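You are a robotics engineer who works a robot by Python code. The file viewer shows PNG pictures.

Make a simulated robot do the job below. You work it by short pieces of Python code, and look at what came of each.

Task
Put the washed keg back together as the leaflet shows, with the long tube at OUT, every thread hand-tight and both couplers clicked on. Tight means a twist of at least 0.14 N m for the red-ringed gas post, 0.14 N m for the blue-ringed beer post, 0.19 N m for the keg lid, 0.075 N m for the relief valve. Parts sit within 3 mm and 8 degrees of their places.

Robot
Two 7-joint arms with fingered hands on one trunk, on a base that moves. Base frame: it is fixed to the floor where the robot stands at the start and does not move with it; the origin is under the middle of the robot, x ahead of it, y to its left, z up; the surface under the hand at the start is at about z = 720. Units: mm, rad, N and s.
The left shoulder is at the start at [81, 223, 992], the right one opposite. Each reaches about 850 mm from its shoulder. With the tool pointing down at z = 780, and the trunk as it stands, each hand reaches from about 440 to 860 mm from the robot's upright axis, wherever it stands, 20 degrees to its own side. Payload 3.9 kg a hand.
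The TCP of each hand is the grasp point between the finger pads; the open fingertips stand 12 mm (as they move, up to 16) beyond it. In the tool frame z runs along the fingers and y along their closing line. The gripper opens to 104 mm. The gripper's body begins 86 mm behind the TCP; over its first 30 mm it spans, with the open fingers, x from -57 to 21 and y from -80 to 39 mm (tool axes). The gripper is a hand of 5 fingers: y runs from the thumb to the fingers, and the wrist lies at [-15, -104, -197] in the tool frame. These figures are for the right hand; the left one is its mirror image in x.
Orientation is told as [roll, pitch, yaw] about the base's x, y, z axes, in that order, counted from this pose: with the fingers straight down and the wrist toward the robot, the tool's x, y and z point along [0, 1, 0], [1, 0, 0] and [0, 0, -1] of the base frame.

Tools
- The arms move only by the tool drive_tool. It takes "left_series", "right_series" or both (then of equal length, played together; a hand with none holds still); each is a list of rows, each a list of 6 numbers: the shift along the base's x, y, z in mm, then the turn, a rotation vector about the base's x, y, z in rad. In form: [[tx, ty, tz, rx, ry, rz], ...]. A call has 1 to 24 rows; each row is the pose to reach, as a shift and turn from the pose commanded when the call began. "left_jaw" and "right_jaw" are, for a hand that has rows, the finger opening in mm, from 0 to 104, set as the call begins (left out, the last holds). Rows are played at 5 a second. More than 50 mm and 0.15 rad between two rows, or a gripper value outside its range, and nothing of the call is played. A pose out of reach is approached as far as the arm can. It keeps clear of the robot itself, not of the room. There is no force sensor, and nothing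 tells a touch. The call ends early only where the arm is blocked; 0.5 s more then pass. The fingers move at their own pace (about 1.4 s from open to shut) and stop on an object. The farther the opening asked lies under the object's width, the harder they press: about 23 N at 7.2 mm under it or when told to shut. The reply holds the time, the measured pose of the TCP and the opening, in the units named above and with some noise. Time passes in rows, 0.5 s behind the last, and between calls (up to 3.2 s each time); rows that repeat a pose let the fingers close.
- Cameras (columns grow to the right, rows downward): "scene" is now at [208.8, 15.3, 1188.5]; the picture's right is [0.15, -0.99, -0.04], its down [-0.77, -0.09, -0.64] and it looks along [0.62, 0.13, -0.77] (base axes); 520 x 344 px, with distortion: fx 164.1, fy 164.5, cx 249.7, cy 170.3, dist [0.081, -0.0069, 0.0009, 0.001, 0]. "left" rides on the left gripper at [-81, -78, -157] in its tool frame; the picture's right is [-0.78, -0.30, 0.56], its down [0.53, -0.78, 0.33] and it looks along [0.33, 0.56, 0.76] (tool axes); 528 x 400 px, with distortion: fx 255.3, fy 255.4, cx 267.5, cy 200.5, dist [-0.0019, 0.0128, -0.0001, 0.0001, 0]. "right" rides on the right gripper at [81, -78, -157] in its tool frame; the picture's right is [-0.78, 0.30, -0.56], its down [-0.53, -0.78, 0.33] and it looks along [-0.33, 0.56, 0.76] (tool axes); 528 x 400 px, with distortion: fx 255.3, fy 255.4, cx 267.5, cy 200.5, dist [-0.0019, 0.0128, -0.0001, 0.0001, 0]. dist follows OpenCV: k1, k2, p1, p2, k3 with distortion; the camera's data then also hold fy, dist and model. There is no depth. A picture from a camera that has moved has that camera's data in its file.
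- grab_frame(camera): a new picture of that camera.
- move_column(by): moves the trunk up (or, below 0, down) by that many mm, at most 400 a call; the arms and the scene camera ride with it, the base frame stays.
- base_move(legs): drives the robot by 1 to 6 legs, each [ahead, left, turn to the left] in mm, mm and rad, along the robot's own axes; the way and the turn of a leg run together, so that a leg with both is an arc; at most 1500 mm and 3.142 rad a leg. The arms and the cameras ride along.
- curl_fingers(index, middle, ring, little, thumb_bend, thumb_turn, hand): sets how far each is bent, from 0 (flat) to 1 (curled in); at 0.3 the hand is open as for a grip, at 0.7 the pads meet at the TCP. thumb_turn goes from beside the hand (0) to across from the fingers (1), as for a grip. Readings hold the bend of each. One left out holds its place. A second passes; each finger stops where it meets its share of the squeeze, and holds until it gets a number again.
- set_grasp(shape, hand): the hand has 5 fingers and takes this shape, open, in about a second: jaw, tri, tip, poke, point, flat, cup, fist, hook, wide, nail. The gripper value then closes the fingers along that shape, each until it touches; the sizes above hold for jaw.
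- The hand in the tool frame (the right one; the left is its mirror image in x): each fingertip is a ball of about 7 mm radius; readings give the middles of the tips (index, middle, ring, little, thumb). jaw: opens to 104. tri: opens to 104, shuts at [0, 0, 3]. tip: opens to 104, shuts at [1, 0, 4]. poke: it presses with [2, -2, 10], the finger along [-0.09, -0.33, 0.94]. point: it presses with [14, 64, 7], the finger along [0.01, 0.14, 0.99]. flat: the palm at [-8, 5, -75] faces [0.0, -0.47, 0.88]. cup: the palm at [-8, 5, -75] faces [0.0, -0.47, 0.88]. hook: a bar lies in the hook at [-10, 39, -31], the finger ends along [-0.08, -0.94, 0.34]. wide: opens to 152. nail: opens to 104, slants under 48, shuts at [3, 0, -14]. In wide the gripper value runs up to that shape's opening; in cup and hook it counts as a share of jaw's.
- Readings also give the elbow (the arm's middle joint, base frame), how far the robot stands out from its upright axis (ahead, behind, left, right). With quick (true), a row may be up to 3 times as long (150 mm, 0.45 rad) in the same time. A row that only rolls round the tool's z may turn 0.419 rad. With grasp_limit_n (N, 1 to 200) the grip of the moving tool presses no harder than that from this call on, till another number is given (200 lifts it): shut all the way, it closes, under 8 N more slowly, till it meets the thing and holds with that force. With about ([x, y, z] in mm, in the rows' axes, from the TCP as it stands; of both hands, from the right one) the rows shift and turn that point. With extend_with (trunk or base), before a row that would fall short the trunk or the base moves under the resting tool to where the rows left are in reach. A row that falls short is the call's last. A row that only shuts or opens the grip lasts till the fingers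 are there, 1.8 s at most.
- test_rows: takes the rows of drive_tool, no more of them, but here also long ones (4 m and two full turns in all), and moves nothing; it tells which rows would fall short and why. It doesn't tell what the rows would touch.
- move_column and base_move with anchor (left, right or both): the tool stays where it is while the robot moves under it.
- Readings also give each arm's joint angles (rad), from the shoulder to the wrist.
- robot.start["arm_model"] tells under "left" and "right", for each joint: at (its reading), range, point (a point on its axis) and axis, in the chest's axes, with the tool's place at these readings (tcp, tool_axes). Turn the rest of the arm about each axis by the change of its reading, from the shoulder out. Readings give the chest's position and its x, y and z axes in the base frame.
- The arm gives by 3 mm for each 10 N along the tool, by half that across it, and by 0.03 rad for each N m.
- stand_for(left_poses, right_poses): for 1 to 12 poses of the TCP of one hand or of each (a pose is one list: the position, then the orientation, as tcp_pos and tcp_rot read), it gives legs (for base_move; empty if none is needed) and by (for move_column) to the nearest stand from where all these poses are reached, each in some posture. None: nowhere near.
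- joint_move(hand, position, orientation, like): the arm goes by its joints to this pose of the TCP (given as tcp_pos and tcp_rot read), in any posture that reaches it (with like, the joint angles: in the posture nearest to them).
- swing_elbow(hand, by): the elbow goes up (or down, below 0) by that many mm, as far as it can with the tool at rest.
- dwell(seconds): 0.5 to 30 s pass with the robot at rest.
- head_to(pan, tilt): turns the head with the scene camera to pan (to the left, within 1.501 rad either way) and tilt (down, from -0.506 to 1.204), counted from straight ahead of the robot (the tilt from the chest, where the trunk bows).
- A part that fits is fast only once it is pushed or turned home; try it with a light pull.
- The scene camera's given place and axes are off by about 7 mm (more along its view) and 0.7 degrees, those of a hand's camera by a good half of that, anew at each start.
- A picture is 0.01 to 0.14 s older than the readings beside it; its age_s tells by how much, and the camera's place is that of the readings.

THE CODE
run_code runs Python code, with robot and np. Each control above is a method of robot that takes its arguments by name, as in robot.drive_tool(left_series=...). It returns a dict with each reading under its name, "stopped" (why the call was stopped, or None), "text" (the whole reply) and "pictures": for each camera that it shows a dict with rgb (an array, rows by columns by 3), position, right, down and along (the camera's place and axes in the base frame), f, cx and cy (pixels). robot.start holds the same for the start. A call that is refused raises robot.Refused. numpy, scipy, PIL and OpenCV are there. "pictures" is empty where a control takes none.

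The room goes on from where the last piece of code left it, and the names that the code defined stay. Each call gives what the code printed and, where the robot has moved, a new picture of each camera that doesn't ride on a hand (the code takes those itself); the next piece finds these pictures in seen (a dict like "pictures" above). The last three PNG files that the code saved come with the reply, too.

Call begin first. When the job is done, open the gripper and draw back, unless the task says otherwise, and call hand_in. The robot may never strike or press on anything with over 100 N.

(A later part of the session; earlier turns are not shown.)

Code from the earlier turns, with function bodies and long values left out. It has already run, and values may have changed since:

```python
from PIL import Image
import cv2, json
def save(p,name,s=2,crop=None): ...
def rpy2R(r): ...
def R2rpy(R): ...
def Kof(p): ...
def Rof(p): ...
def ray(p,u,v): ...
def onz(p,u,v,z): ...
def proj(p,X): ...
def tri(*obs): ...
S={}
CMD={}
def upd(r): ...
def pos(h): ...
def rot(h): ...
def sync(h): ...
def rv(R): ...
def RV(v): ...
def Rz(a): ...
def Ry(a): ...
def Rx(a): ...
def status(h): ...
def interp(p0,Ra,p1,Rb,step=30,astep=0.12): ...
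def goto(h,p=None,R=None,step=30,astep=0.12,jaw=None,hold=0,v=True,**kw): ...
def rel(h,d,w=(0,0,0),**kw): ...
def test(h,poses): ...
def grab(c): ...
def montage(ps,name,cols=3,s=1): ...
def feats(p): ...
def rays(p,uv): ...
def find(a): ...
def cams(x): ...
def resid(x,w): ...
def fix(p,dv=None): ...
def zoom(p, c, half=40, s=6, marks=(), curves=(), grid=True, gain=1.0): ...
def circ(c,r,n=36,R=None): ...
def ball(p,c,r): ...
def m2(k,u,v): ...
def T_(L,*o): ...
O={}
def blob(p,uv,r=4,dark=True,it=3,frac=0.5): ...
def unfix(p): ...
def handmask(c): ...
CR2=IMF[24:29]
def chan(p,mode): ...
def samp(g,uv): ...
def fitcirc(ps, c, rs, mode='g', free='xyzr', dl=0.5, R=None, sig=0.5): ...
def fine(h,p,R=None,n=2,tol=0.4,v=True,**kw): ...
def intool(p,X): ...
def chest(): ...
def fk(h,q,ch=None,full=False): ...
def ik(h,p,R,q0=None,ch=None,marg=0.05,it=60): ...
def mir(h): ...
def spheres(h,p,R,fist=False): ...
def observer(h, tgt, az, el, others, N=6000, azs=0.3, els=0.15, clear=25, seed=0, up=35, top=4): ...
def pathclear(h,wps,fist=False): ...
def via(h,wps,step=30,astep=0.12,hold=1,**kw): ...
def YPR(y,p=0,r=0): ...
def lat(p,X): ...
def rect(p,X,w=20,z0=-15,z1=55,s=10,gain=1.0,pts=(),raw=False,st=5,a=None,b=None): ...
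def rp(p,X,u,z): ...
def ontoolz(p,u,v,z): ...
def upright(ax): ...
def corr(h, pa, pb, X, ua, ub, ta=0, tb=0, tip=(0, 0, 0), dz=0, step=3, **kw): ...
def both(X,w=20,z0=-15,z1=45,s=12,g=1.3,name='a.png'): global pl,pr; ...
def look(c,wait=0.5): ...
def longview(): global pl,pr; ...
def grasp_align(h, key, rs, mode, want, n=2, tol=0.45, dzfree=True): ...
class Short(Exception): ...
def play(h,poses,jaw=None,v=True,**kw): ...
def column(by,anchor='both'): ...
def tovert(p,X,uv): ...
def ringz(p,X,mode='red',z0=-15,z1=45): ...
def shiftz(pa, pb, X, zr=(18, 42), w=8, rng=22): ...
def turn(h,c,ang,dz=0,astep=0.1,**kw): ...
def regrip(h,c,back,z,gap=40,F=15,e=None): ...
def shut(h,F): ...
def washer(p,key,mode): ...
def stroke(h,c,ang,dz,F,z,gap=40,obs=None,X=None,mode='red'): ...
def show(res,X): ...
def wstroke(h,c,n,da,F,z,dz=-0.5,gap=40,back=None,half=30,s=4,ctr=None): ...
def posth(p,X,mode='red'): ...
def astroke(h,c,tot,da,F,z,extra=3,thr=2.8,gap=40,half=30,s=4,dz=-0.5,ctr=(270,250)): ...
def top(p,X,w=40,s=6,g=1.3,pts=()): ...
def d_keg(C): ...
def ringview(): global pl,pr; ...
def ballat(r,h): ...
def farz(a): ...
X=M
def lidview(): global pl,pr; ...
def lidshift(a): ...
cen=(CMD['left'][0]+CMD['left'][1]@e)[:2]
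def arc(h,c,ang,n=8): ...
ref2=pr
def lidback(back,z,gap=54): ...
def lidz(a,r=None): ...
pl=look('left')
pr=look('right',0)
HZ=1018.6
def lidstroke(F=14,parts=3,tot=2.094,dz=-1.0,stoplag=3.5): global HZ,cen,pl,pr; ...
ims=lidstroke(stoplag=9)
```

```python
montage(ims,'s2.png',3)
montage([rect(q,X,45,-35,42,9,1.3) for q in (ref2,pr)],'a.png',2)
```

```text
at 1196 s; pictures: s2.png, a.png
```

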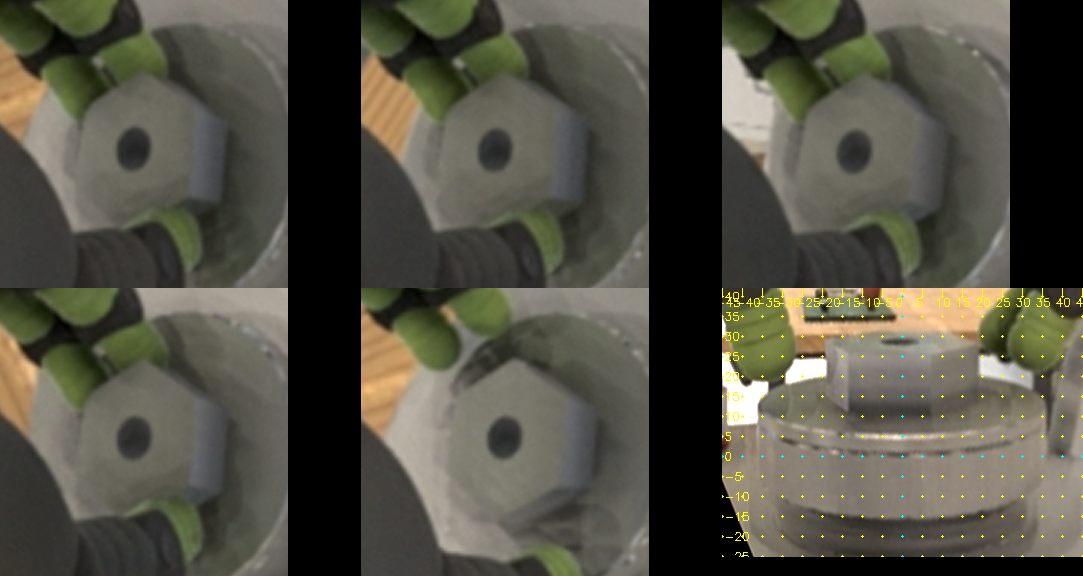

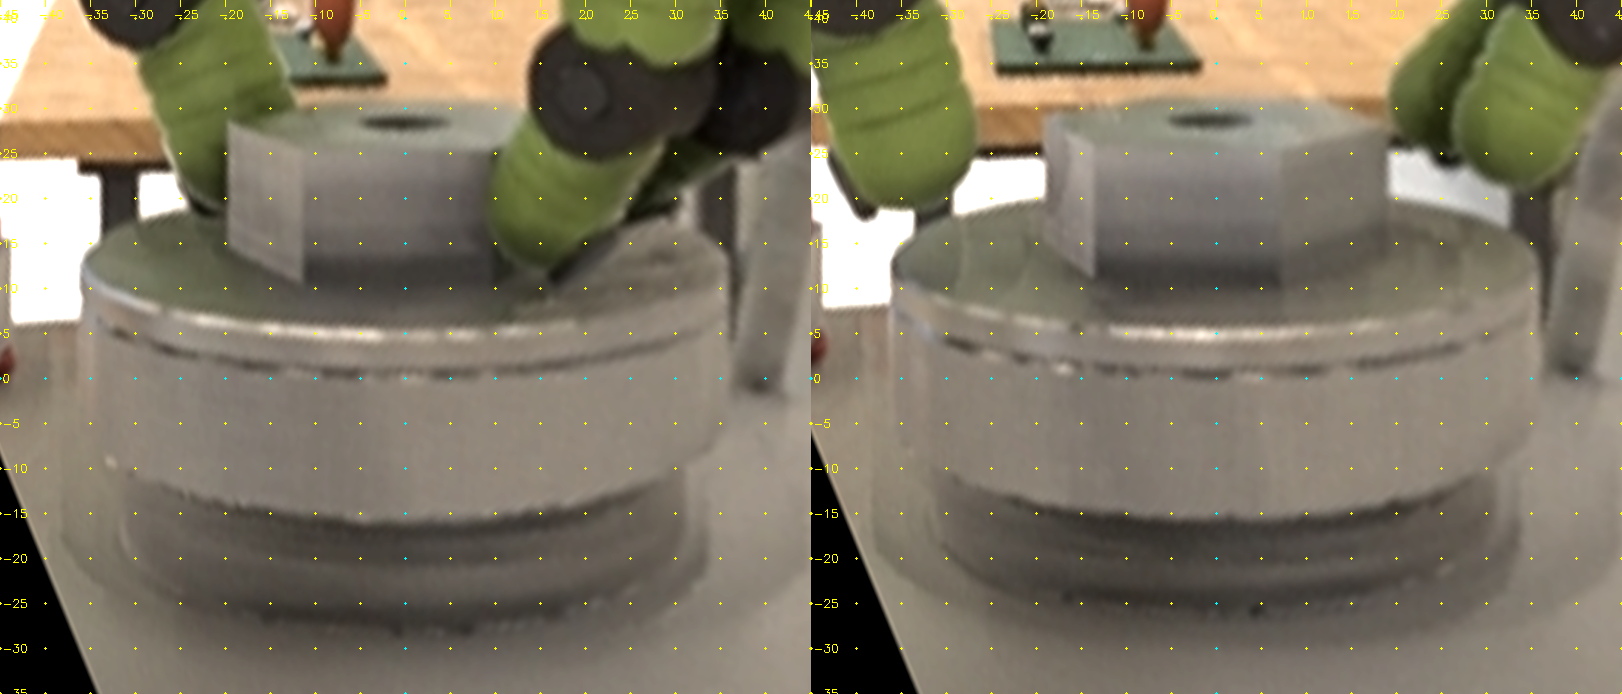

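```python
def lidz(a):
    def sh(off,w,z0,z1):
        Xo=X+off*lat(ref2,X)
        A=rect(ref2,Xo,w,z0,z1,8,raw=True,a=lat(ref2,X))[0];B=rect(a,Xo,w+4,z0-12,z1+6,8,raw=True,a=lat(ref2,X))[0]
        m=cv2.matchTemplate(B,A,cv2.TM_CCOEFF_NORMED);_,sc,_,(x,y)=cv2.minMaxLoc(m);return np.array([x/8-4,6-y/8,sc])
    l=sh(0,33,-19,-8);hd=sh(41.5,3.5,-6,6);return 'lid',l.round(2),'handle',hd.round(2),'drop %.2f'%(l[1]-hd[1])
print(lidz(pr))
HZ=1018.0
ims=lidstroke(stoplag=9);print(S['left_elbow'])
montage(ims,'s2.png',3)
```

```text
('lid', array([-0.12,  0.12,  0.98]), 'handle', array([0.12, 1.88, 0.99]), 'drop -1.75')
 grip tcp [ 538.   -27.  1017.7] tips [ -8.4  20.4   3.2   9.3  20.5   3.6   0.7 -23.4   3.3]
  yaw -0.35 lag   5.0 tips [ -8.5  20.9   8.8  21.7  -1.8 -22.9] pos [-0.3 -0.9  1.8] z 1016.4
  yaw -1.05 lag  -1.7 tips [ -8.5  20.9   8.8  21.7  -0.5 -23.3] pos [ 0.3 -1.1  2.7] z 1016.9
  yaw -1.75 lag  -1.1 tips [ -8.5  20.9   8.8  21.7  -0.5 -23.3] pos [-0.2 -0.4  1.9] z 1015.8
 hole [ 537.808  -30.511 1018.898] 2.1 [-2.92  -0.851  0.787] ('lid', array([-0.12, -0.88,  0.97]), 'handle', array([0.  , 1.75, 0.99]), 'drop -2.62')
[335.5, 222.2, 1278.5]
at 1213 s; pictures: scene, s2.png
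```

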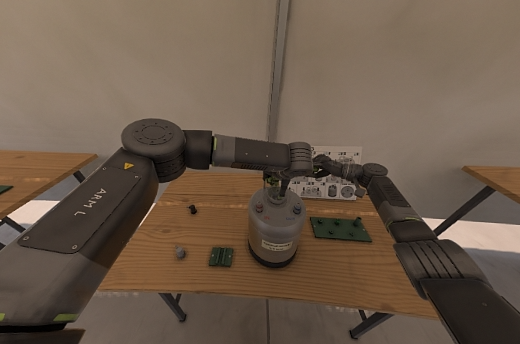

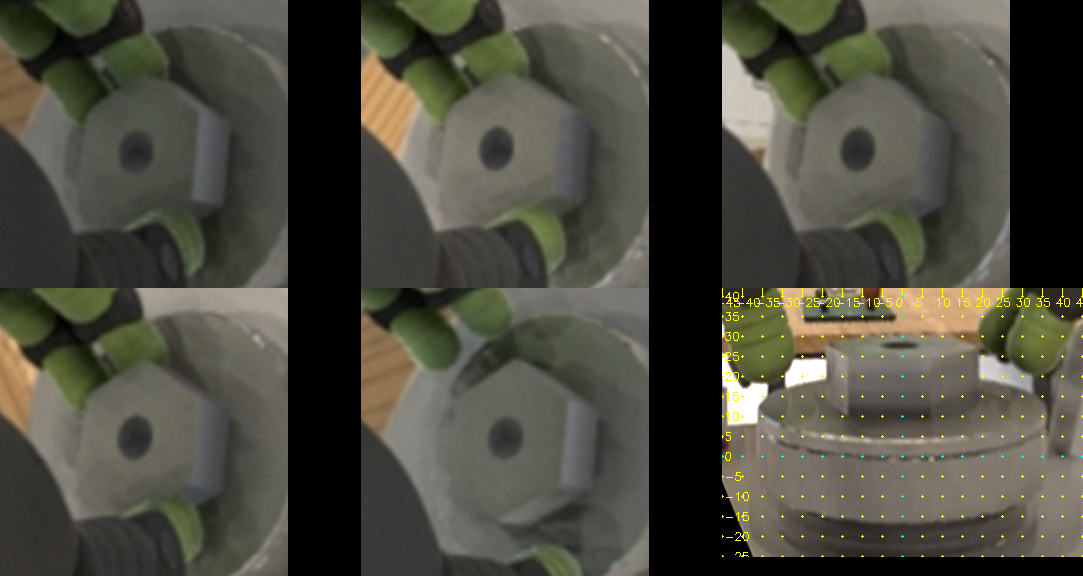

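```python
rel('left',[0,0,3],v=False)
upd(robot.swing_elbow(hand='left',by=-100));print(S['left_elbow']);status('left')
rel('left',CMD['left'][1]@np.array([-1.5,0,0])*[1,1,0]+[0,0,-2],v=False)
HZ=1017.0
ims=lidstroke(stoplag=9);print(S['left_elbow'])
montage(ims,'s2.png',3)
```

```text
[339.3, 228.0, 1178.9]
left t 1214.9 pos [ 537.5  -26.8 1023.4] rpy [0.055 0.012 0.347] gap 54.1 err [-0.1  0.4  1.9] [-0.001  0.007  0.004] stopped None
 grip tcp [ 538.5  -29.6 1019.5] tips [ -9.2  19.9   3.8   9.   22.    4.8  -0.4 -22.9   3. ]
  yaw -0.35 lag   4.1 tips [ -9.2  19.9   9.   22.   -0.4 -22.9] pos [ 0.3 -1.3  5.4] z 1019.6
  yaw -1.05 lag   3.4 tips [ -9.2  19.9   9.   22.   -0.4 -22.9] pos [ 0.3 -1.2  3.7] z 1017.6
  yaw -1.75 lag  -2.1 tips [ -9.2  19.9   9.   22.   -0.4 -22.9] pos [ 0.4 -1.8  4.2] z 1017.7
 hole [ 537.667  -30.666 1018.045] 2.6 [-0.954 -0.449  1.045] ('lid', array([-0.25, -1.88,  0.95]), 'handle', array([0.12, 1.75, 0.99]), 'drop -3.62')
[336.6, 224.0, 1182.1]
at 1233 s; pictures: scene, s2.png
```

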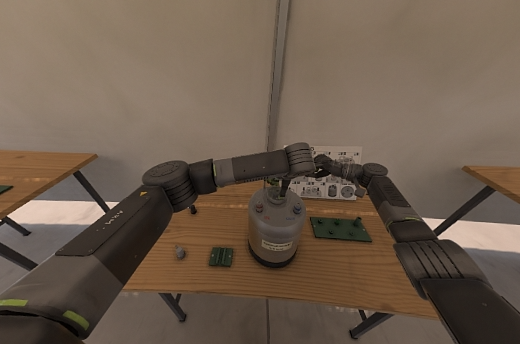

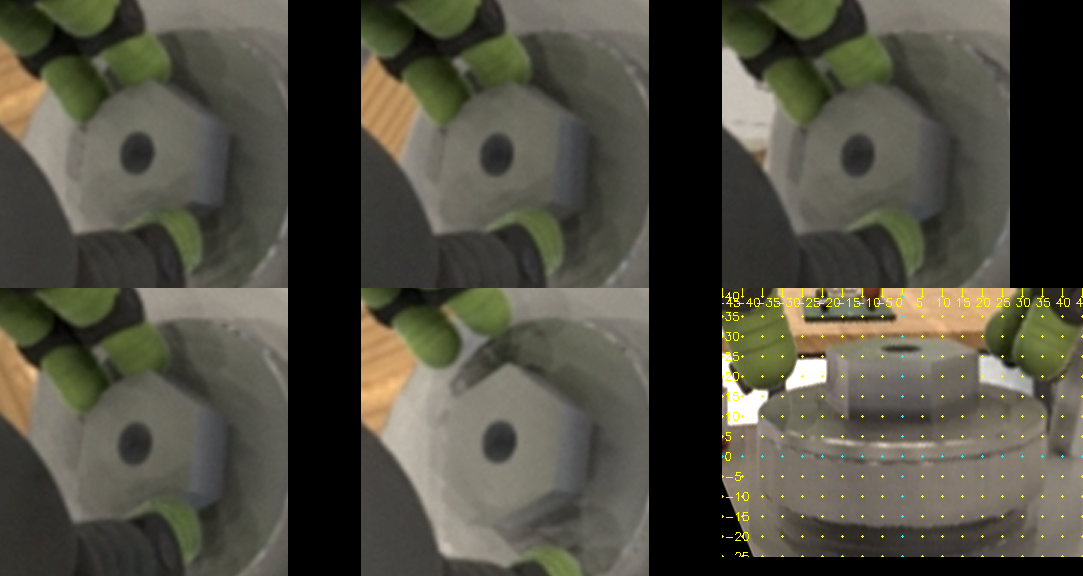

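```python
def lidstroke(F=14,parts=3,tot=2.094,dz=-0.8,stoplag=10):
    global HZ,pl,pr,cen,stall
    h='left';stall=False
    for i in range(2):
        q=look(h);e=intool(q,fitcirc([q],[538,-29.6,HZ],[(5.0,1)],'g',free='xy')[0])
        d=np.clip((HZ-0.3)-q['tcp'][2],-4,4)
        if abs(d)>0.8: rel(h,[0,0,d],v=False)
    shut(h,F);qs=[look(h)];k=0
    print(' grip tcp',qs[0]['tcp'].round(1),'tips',qs[0]['tips'][[0,1,4]].ravel())
    for i in range(parts):
        turn(h,cen,-tot/parts,dz/parts,astep=0.09,v=False);q=look(h);qs.append(q);k+=1
        lag=1e3*rv(q['R']@CMD[h][1].T)[2];dx=q['tips'][4,0]-qs[0]['tips'][4,0]
        print('  yaw %.2f lag %5.1f'%(R2rpy(q['R'])[2],lag),'tips',q['tips'][[0,1,4],:2].ravel(),'pos',(q['tcp']-CMD[h][0]).round(1),'z %.1f'%q['tcp'][2])
        if lag>stoplag or abs(dx)>3.3: print('  STALL?');stall=True;break
    lidback(k*tot/parts,HZ-1)
    pl=look('left');pr=look('right',0);qs.append(pl)
    hc,rr,sc=fitcirc([pl,pr],[538.0,-29.8,HZ],[(5.0,1)],'g',free='xyz');lz=lidz(pr);print(' hole',hc,round(sc,1),intool(pl,hc),lz[-1])
    HZ=1020.0+float(lz[-1][5:])
    return [zoom(q,(275,250),48,3,gain=1.4,grid=False) for q in qs]+[rect(pr,X,36,-30,42,4,1.3)]
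HZ=1016.4
allims=[]
for i in range(2):
    ims=lidstroke();allims+=ims+[ims[-1]*0]*(6-len(ims))
    if stall:break
print(S['left_elbow']);montage(allims,'s2.png',6)
```

```text
grip tcp [ 537.3  -29.7 1016. ] tips [ -8.9  20.8   3.5   8.7  21.5   2.6   0.1 -22.2   3. ]
  yaw -0.35 lag   4.7 tips [ -8.9  20.8   8.7  21.5  -1.1 -21.4] pos [-0.3 -0.5  2.3] z 1016.5
  yaw -1.05 lag   0.3 tips [ -8.9  20.8   8.7  21.5  -0.1 -22.3] pos [-1.7 -1.2  2.1] z 1016.1
  yaw -1.75 lag   2.3 tips [ -9.   19.2   7.8  21.1   1.1 -23.3] pos [-0.9 -1.2  1.8] z 1015.5
 hole [ 537.797  -31.675 1017.383] 2.6 [-1.915 -1.087 -1.591] drop -4.62
 grip tcp [ 537.6  -29.8 1014.5] tips [ -9.1  20.8   4.1   9.2  21.    4.1   0.5 -23.1   3.1]
  yaw -0.35 lag   0.2 tips [ -8.9  19.7   9.2  21.    0.5 -23.1] pos [-0.  -0.7  1.4] z 1014.0
  yaw -1.05 lag   2.2 tips [ -8.6  20.7   9.6  21.4   0.5 -23.1] pos [-1.3 -2.3  1.9] z 1014.3
  yaw -1.75 lag   0.4 tips [ -8.6  20.7   9.6  21.4  -0.6 -23.3] pos [-0.1 -0.4  1.9] z 1014.0
 hole [ 537.705  -30.94  1016.394] 1.6 [-2.178  0.989 -1.021] drop -5.50
[338.6, 225.6, 1196.1]
at 1268 s; pictures: scene, s2.png
```

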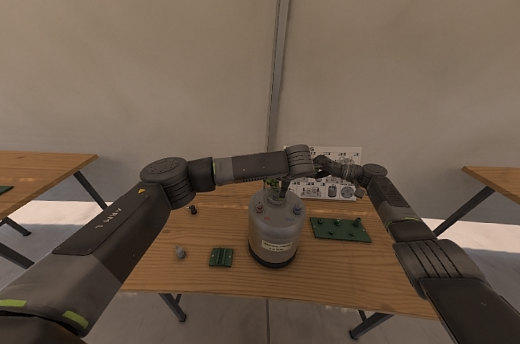

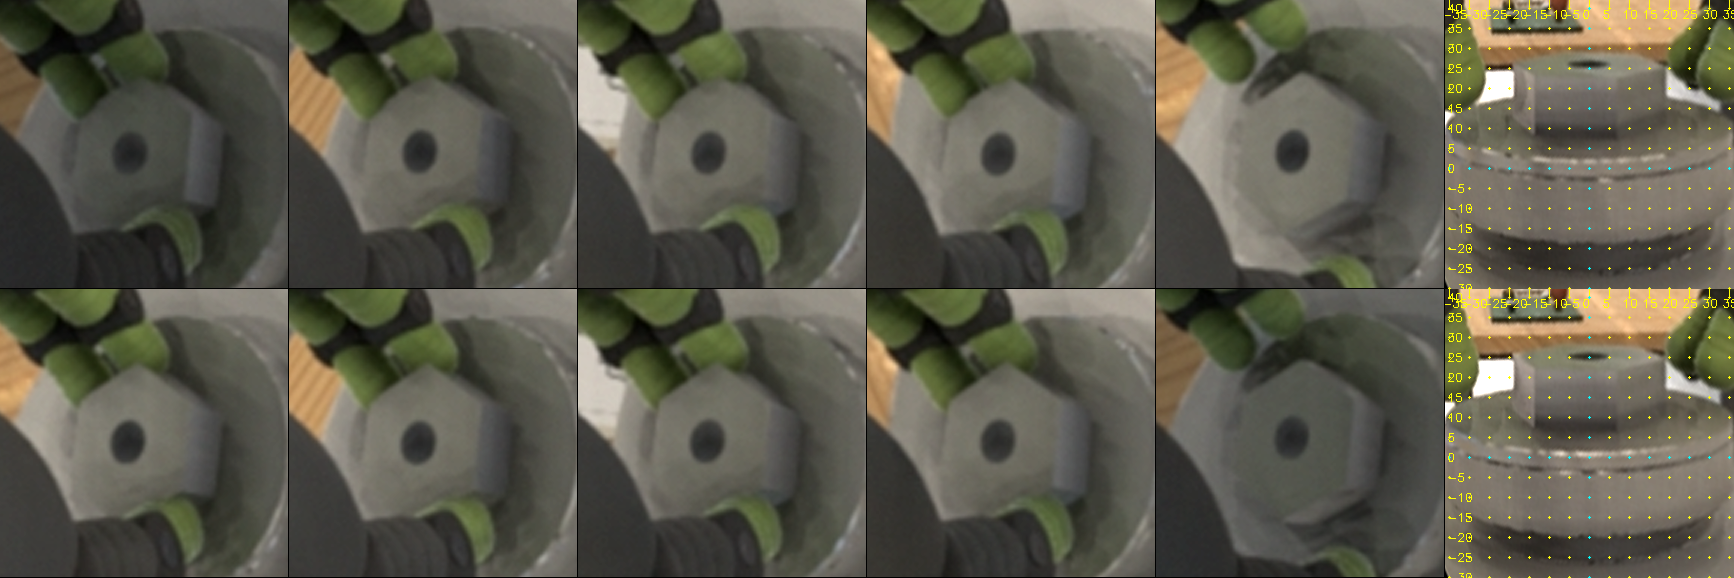

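```python
allims=[]
for i in range(2):
    ims=lidstroke(parts=4);allims+=ims[:-1]+[ims[-1]*0]*(6-len(ims)+1)
    if stall:break
print(S['left_elbow']);montage(allims,'s2.png',6);montage([rect(q,X,45,-35,42,7,1.3) for q in (ref2,pr)],'a.png',2)
```

```text
grip tcp [ 537.6  -27.9 1015.2] tips [ -9.1  21.2   3.7   7.9  21.5   4.2   0.7 -22.1   3.1]
  yaw -0.18 lag   2.1 tips [ -9.1  21.2   9.4  21.3   0.  -22.3] pos [-0.4 -0.6  3.1] z 1014.8
  yaw -0.70 lag  -0.8 tips [ -8.2  21.    9.4  21.3   0.  -22.3] pos [ 0.9 -0.   2.6] z 1014.0
  yaw -1.23 lag   0.7 tips [ -8.2  21.    9.4  21.3   1.1 -23.1] pos [-0.7 -2.1  3. ] z 1014.3
  yaw -1.74 lag   6.9 tips [ -8.2  21.    9.4  21.3   0.6 -23. ] pos [-0.8 -1.4  1.3] z 1012.3
 hole [ 537.842  -31.268 1015.591] 2.5 [-0.466  0.159 -1.217] drop -6.75
 grip tcp [ 537.   -29.6 1012.7] tips [ -8.6  23.8   3.6   9.1  21.8   4.    0.4 -21.2   1.9]
  yaw -0.18 lag   3.8 tips [ -7.7  23.1   9.4  20.8  -0.4 -21.4] pos [-0.6 -0.1  1.4] z 1012.1
  yaw -0.70 lag   3.4 tips [ -7.7  23.1   9.   22.8  -0.4 -21.4] pos [-2.4 -0.7  2.2] z 1012.7
  yaw -1.22 lag   6.6 tips [ -8.3  23.4   9.   21.4   1.4 -21.8] pos [-1.1 -1.3  0.7] z 1010.9
  yaw -1.75 lag   5.3 tips [ -8.3  23.4   9.   21.4  -0.3 -22.3] pos [ 0.4 -0.3  2.2] z 1012.3
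 hole [ 536.85   -31.262 1014.869] 2.3 [-1.259 -1.179 -2.66 ] drop -7.62
[341.2, 229.1, 1215.0]
at 1305 s; pictures: scene, s2.png, a.png
```

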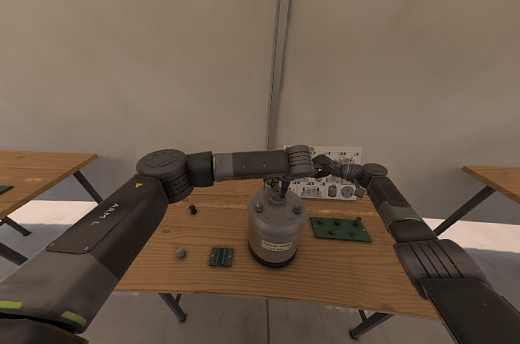

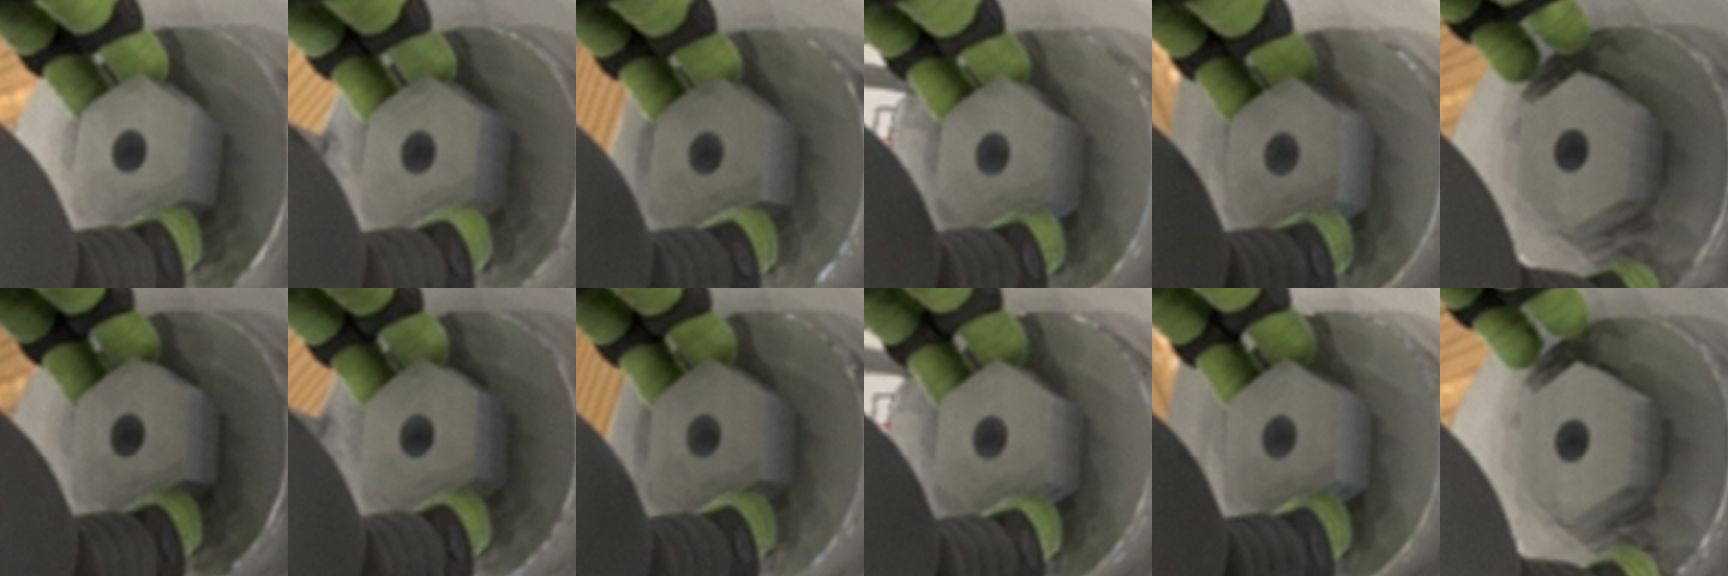

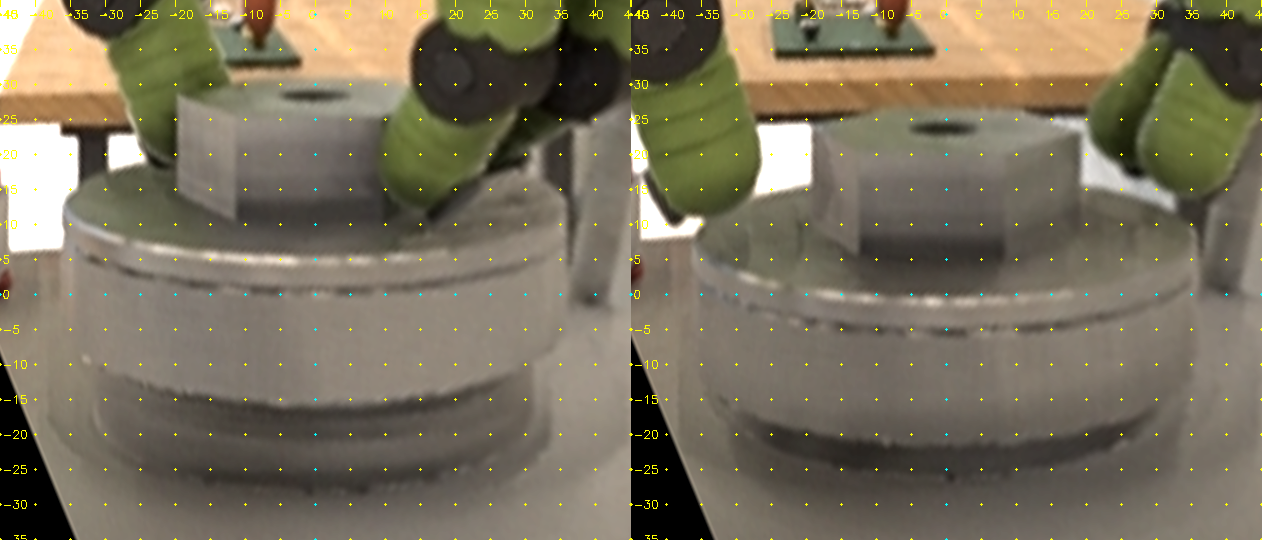

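```python
HZ+=0.5
ims=lidstroke(parts=6,F=16,stoplag=12)
print(S['left_elbow']);montage(ims,'s2.png',5)
```

```text
grip tcp [ 538.1  -29.1 1012.4] tips [ -8.4  20.8   3.9   9.4  19.7   4.    0.3 -22.7   2.2]
  yaw 0.00 lag   6.4 tips [ -8.4  20.8   9.4  19.7  -0.9 -22.7] pos [-0.5 -0.4  2.4] z 1014.5
  yaw -0.35 lag   5.4 tips [ -8.4  20.8   9.4  19.7  -0.9 -22.7] pos [-0.5 -2.   0.6] z 1012.5
  yaw -0.70 lag   6.1 tips [ -8.4  20.8   9.4  19.7  -0.9 -22.7] pos [ 0.2 -1.   2. ] z 1013.9
  yaw -1.05 lag   4.9 tips [ -8.4  20.8   9.4  19.7  -0.9 -22.7] pos [-1.  -1.5  2.9] z 1014.6
  yaw -1.40 lag   3.2 tips [ -8.4  20.8   9.4  19.7  -0.9 -22.7] pos [-0.3 -1.6  1.4] z 1013.0
  yaw -1.76 lag  -4.9 tips [ -7.9  20.7   7.4  20.9   1.5 -22.7] pos [-1.2 -1.4  0.8] z 1012.2
 hole [ 538.384  -30.626 1013.967] 2.9 [-0.824 -0.964 -1.247] drop -8.50
[340.4, 227.0, 1220.5]
at 1324 s; pictures: scene, s2.png
```

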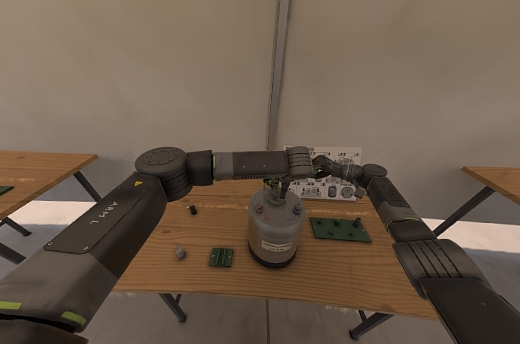

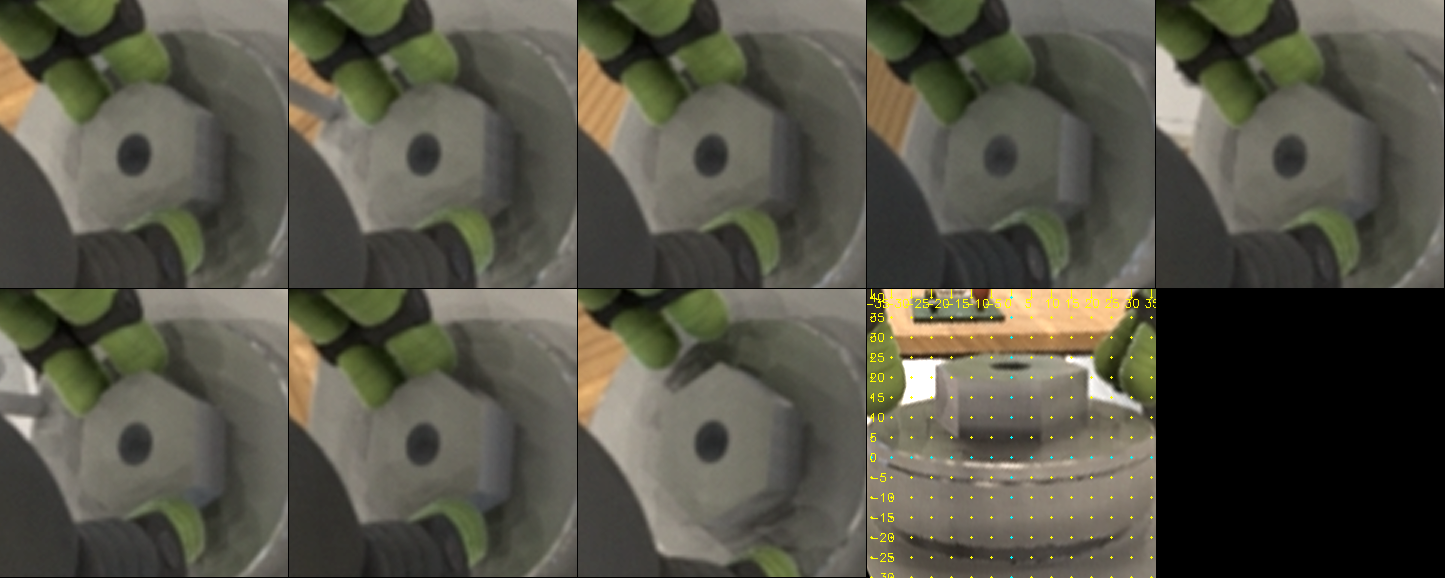

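```python
ims=lidstroke(parts=6,F=16,stoplag=12)
print(S['left_elbow']);montage(ims,'s2.png',5)
```

```text
grip tcp [ 538.8  -29.5 1011.5] tips [ -7.9  20.9   4.2   9.1  19.9   3.8  -1.3 -23.1   3.4]
  yaw -0.00 lag   4.7 tips [ -8.7  21.3   9.   18.8  -3.8 -21.3] pos [ 0.2 -1.7  0.9] z 1009.9
  yaw -0.34 lag  15.5 tips [ -9.7  18.6  10.4  18.1  -7.5 -20.3] pos [-0.6 -3.2  2.2] z 1011.1
  STALL?
 hole [ 537.422  -29.874 1013.751] 2.6 [ 0.426  0.088 -0.239] drop -8.62
[336.9, 228.0, 1217.9]
at 1338 s; pictures: scene, s2.png
```

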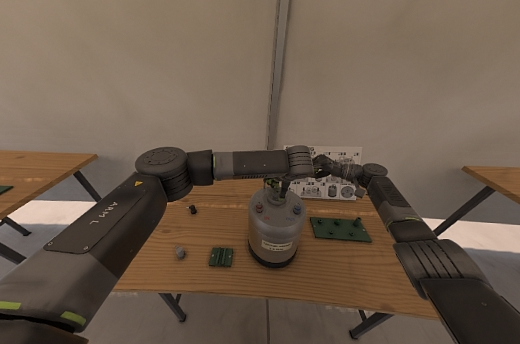

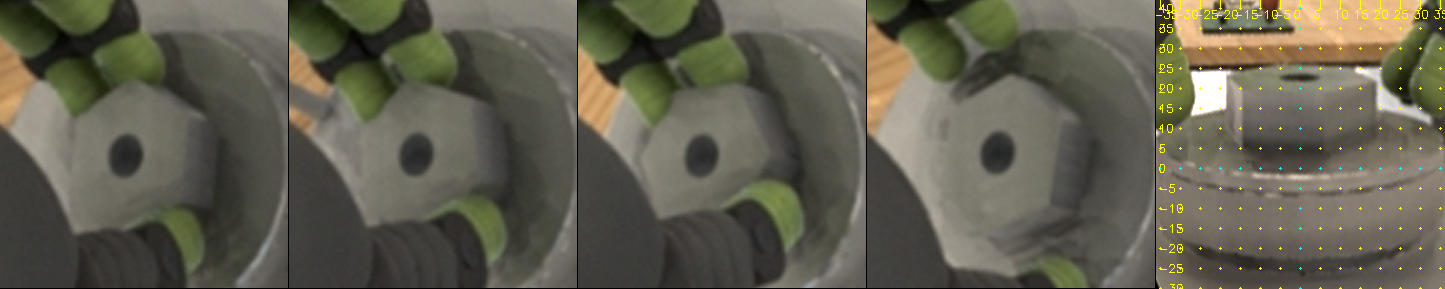

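```python
p_before=pr
turn('left',cen,-0.15,0,v=False)
ims=lidstroke(parts=3,tot=0.39,F=23,stoplag=25,dz=0)
montage(ims,'s2.png',6)
montage([rect(q,X,45,-35,42,9,1.3) for q in (p_before,pr)],'a.png',2)
```

```text
grip tcp [ 538.1  -30.3 1011.8] tips [ -8.   22.7   3.8   8.9  20.3   4.6   0.  -21.7   1.9]
  yaw 0.07 lag   7.1 tips [ -8.   22.7   9.5  18.2  -2.9 -21.9] pos [-0.1 -0.8  1.3] z 1011.8
  yaw -0.06 lag   8.1 tips [ -8.6  19.8   9.5  18.2  -3.1 -21.3] pos [-0.7 -1.2  1.9] z 1012.4
  yaw -0.18 lag  15.8 tips [ -9.   18.5  10.1  19.1  -4.7 -21. ] pos [-2.  -3.2  2.8] z 1013.3
  STALL?
 hole [ 536.05   -29.92  1013.771] 2.0 [-0.391  0.794 -2.111] drop -8.50
at 1350 s; pictures: scene, s2.png, a.png
```

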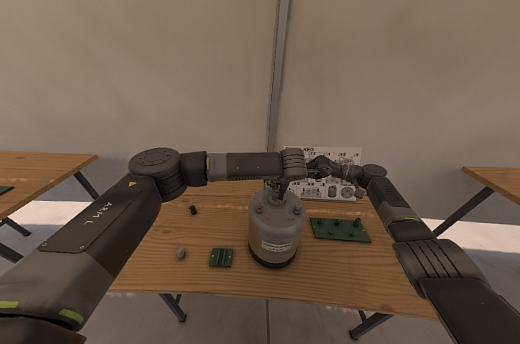

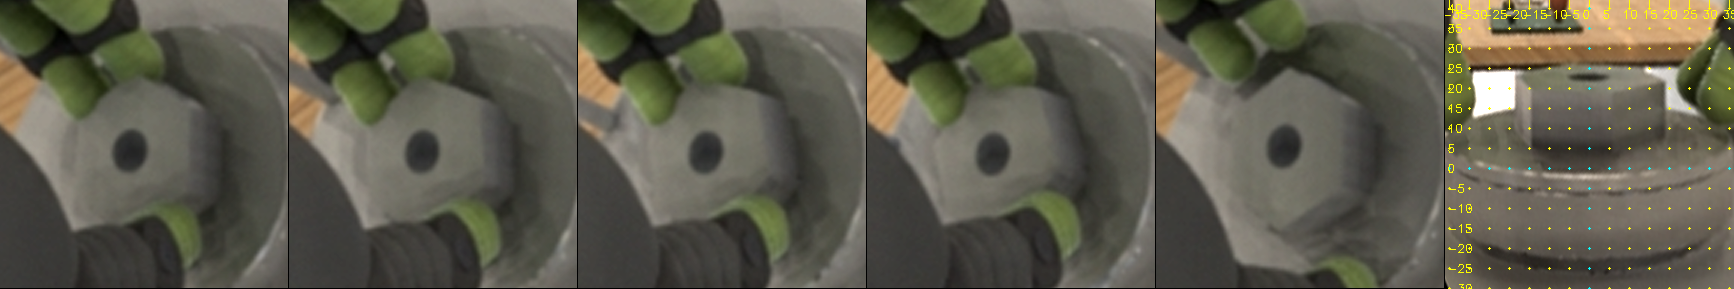

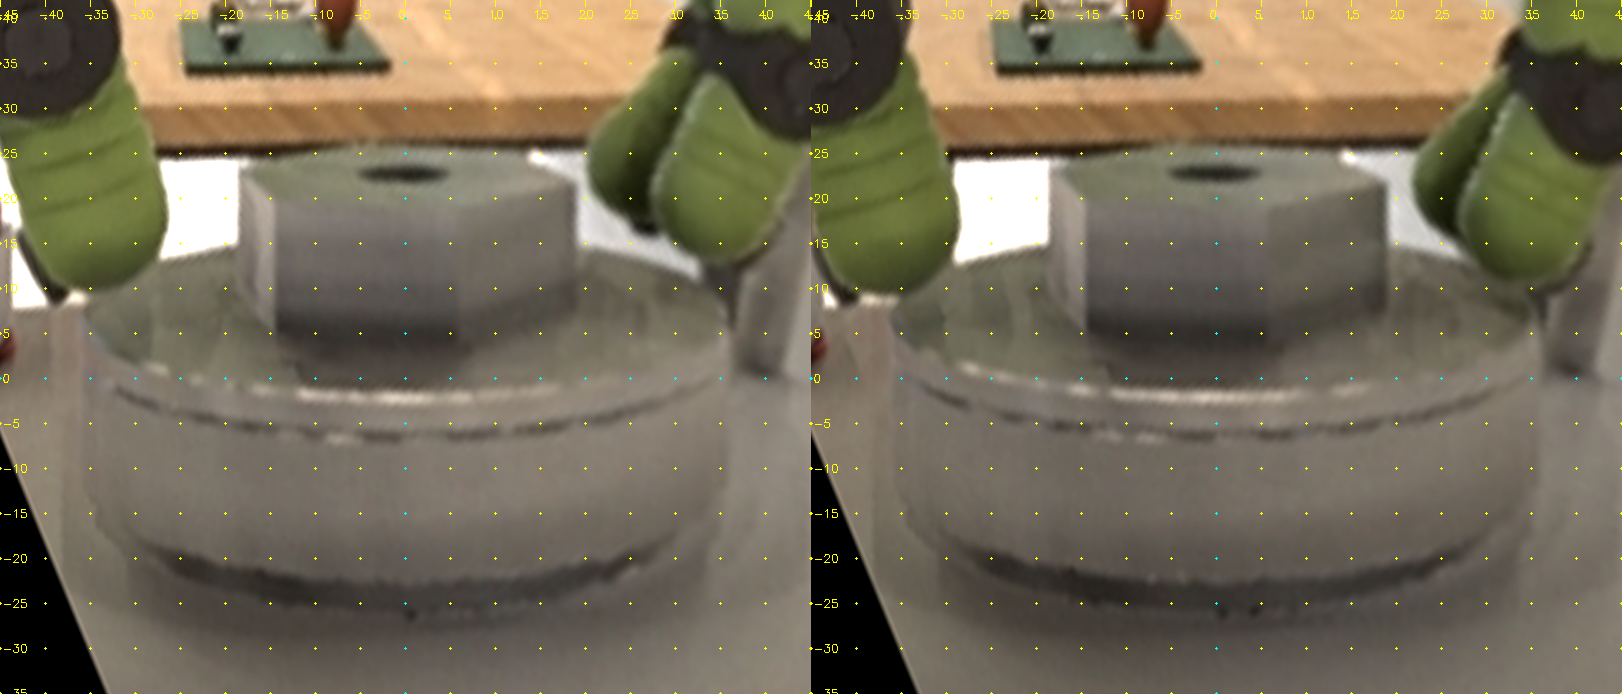

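```python
rel('left',[0,0,25],hold=1,v=False)
pl=look('left');pr=look('right',0)
hc,rr,sc=fitcirc([pl,pr],[537.5,-30,1013],[(5.0,1)],'g',free='xyzr');print(hc,rr,sc)
O['hole']=hc
rel('left',[0,0,35],hold=1)
print(O['prv'])
Xp=np.array([O['prv'][0],O['prv'][1],730.])
montage([rect(q,Xp,18,-8,45,9,1.4) for q in CR2[:5]],'a.png',5)
for q in CR2[:5]: print(q['position'])
```

```text
[ 536.616  -30.84  1013.912] [4.976] 2.4650698740914954
left t 1352.3 pos [ 537.1  -28.7 1072. ] rpy [0.06  0.003 0.196] gap 53.9 err [-1.  -0.1  1.6] [ 0.006 -0.001  0.003] stopped None
[ 659.438 -345.757  750.681]
[ 355.033 -269.449  981.178]
[ 402.117 -266.448  925.531]
[ 445.089 -331.736  967.22 ]
[ 472.507 -234.376  960.873]
[ 554.557 -254.565  988.371]
at 1352 s; pictures: scene, a.png
```

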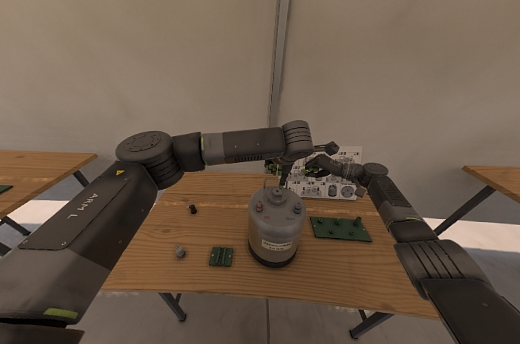

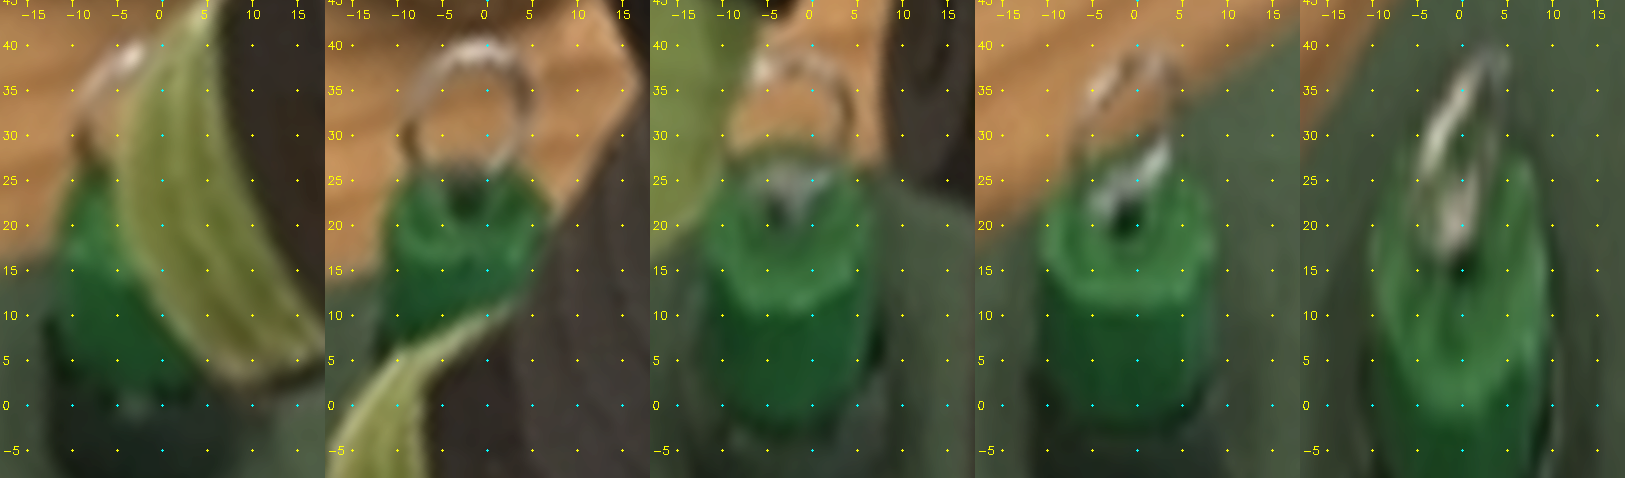

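```python
wpL=[([560,40,1090],YPR(-0.4,-0.2,0.05))]
pathclear('left',wpL);via('left',wpL)
upd(robot.set_grasp(shape='fist',hand='left'))
wpR=[([665,-230,1040],YPR(0.9,-0.5,0)),([659,-345,980],YPR(0.4,0,0))]
pathclear('right',wpR,True);test('right',wpR)
```

```text
clear keg 58 other 110
left t 1354.2 pos [ 558.7   39.2 1091.8] rpy [ 0.057 -0.2   -0.398] gap 53.9 err [-1.3 -0.8  1.8] [ 0.006 -0.003  0.003] stopped None
clear keg 70 other 167
every row is in reach
right fingertips at the last pose, as now bent (base frame): [[651.0, -343.0, 1039.0], [655.0, -356.0, 1038.0], [658.0, -372.0, 1044.0], [664.0, -383.0, 1049.0], [667.0, -320.0, 1000.0]]
at 1356 s; pictures: scene
```

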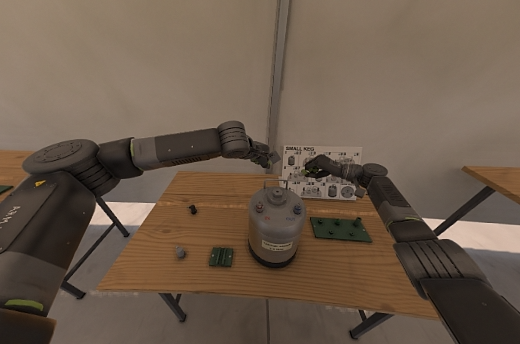

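```python
via('right',wpR)
upd(robot.set_grasp(shape='tri',hand='right'))
column(-65)
rel('right',[0,0,0],jaw=40,hold=2,v=False)
test('right',[([659,-346,820],YPR(0.4)),([659,-346,745],YPR(0.4))])
goto('right',[659,-346,830],YPR(0.4),hold=1)
p1=look('right')
Xp=np.array([659.4,-345.8,750.7])
montage([p1['rgb'],zoom(p1,proj(p1,Xp),25,8,marks=[proj(p1,Xp)],gain=1.4)],'a.png',2);print(S['right_elbow'])
```

```text
right t 1359.0 pos [ 659.9 -344.3  980.9] rpy [-0.006  0.001  0.397] gap 0.0 err [0.9 0.7 0.9] [-0.006 -0.001 -0.003] stopped None
column None [-265.0, 127.0] [ 559.8   38.8 1094.1] [ 660.4 -345.1  982.4]
every row is in reach
right fingertips at the last pose, as now bent (base frame): [[679.0, -328.0, 740.0], [685.0, -342.0, 740.0], [661.0, -371.0, 800.0], [664.0, -382.0, 806.0], [632.0, -356.0, 741.0]]
right t 1365.2 pos [ 660.4 -344.8  829. ] rpy [0.004 0.    0.395] gap 40.1 err [ 1.4  1.2 -1. ] [ 0.004  0.002 -0.005] stopped None
[264.6, -418.8, 1040.4]
at 1366 s; pictures: scene, a.png
```

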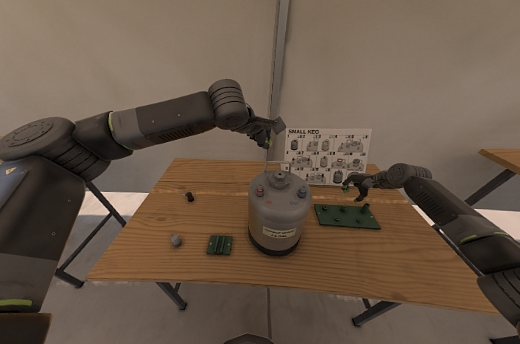

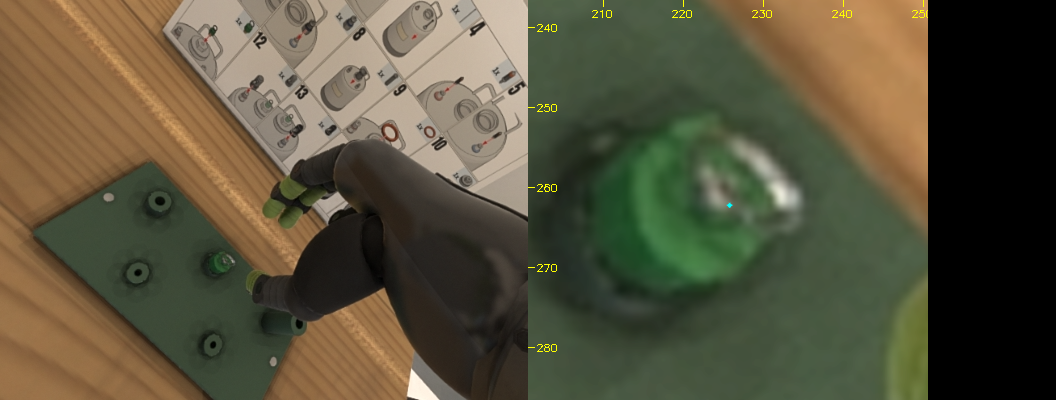

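```python
im=zoom(p1,(255,75),95,5,grid=False,gain=1.2)
Image.fromarray(im).rotate(128,Image.BICUBIC).save('b.png')
goto('right',[659,-346,790],YPR(0.4),hold=1)
p2=look('right')
goto('right',[659,-346,790],YPR(-0.3),hold=1)
p3=look('right')
montage([rect(q,[659.4,-345.8,730],18,-12,45,10,1.5) for q in (p1,p2,p3)]+[top(q,[659.4,-345.8,750],18,10,1.5) for q in (p1,p2,p3)],'a.png',3)
```

```text
right t 1366.5 pos [ 657.3 -345.9  790.8] rpy [ 0.008 -0.001  0.406] gap 40.1 err [-1.7  0.1  0.8] [0.008 0.002 0.006] stopped None
right t 1369.0 pos [ 657.7 -345.5  789.8] rpy [ 0.005  0.    -0.295] gap 40.1 err [-1.3  0.5 -0.2] [ 0.005 -0.001  0.005] stopped None
at 1369 s; pictures: scene, b.png, a.png
```

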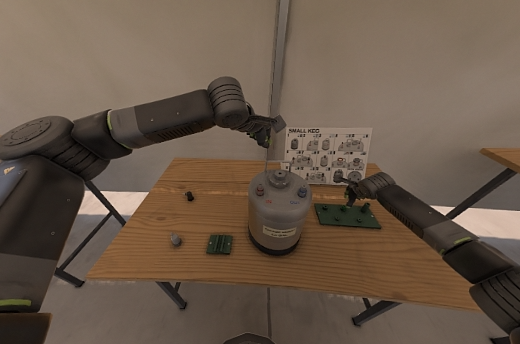

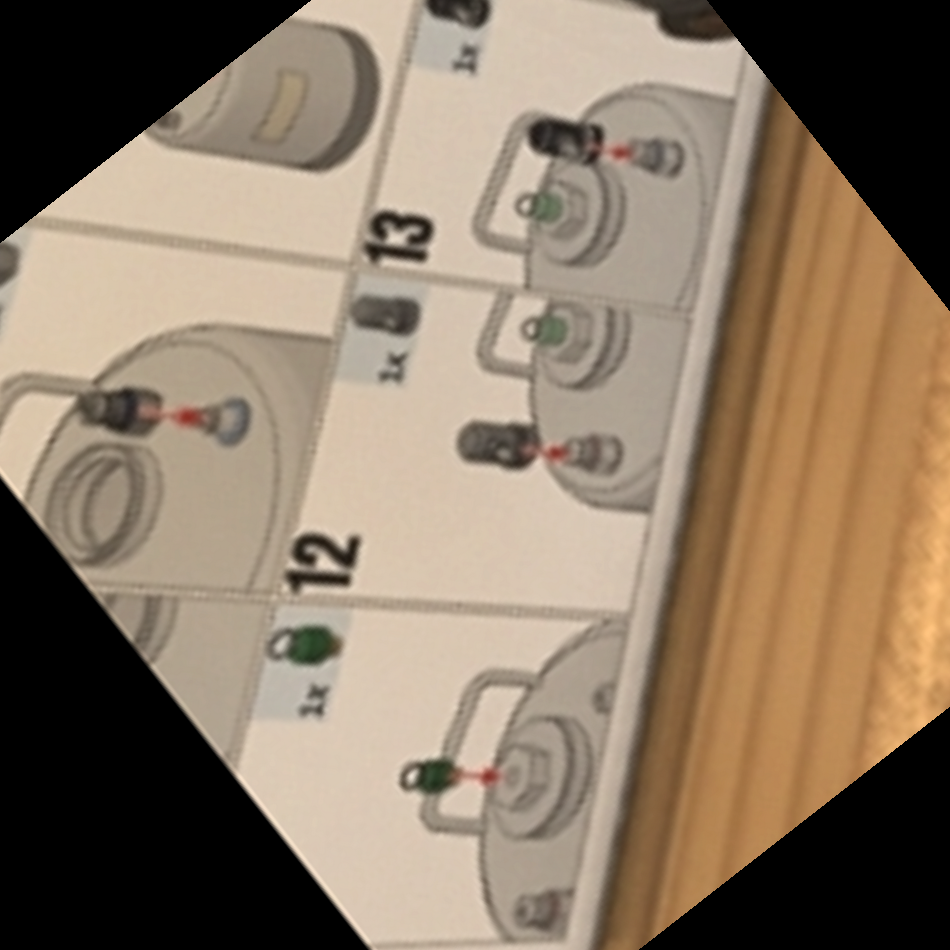

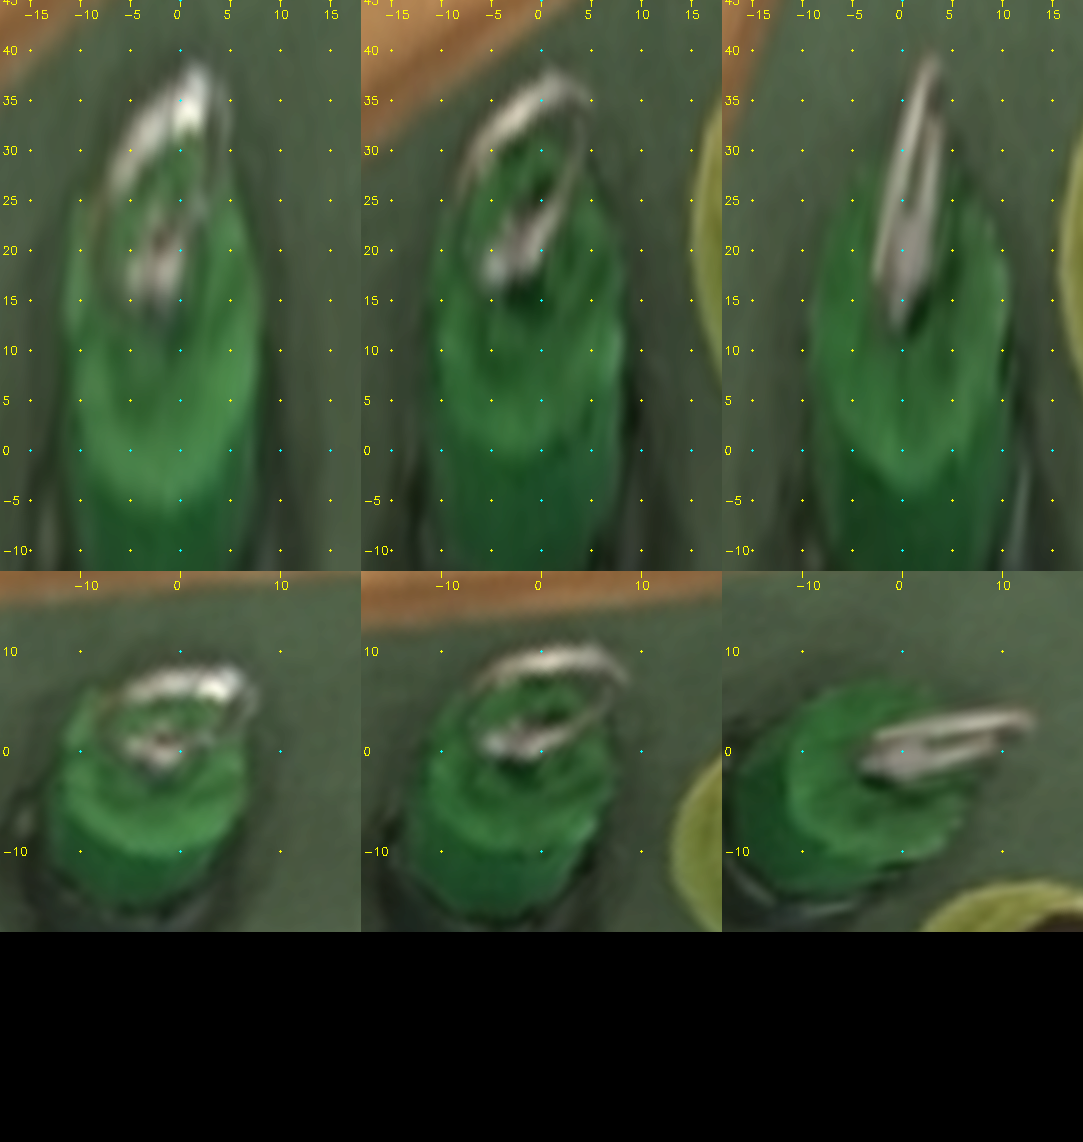

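```python
Xp=np.array([659.4,-345.8,730])
ps=[p1,p2,p3,CR2[1],CR2[2],CR2[3],CR2[4]];us=[-1.7,-1.5,0.7,-2.5,-2.3,-1,-0.8]
A=np.array([lat(q,Xp)[:2] for q in ps]);d=np.linalg.lstsq(A,us,rcond=None)[0];print(d,A@d-us)
V=np.r_[Xp[:2]+d,749.5]
montage([zoom(q,proj(q,V),18,9,curves=[proj(q,circ(V,9,24)),proj(q,circ(V-[0,0,10],9,24))],gain=1.5,grid=False) for q in ps],'a.png',4);print(V)
```

```text
[-2.159  2.697] [ 0.016 -0.226 -0.096  0.559 -0.25  -0.211  0.183]
[ 657.241 -343.103  749.5  ]
at 1369 s; pictures: a.png
```

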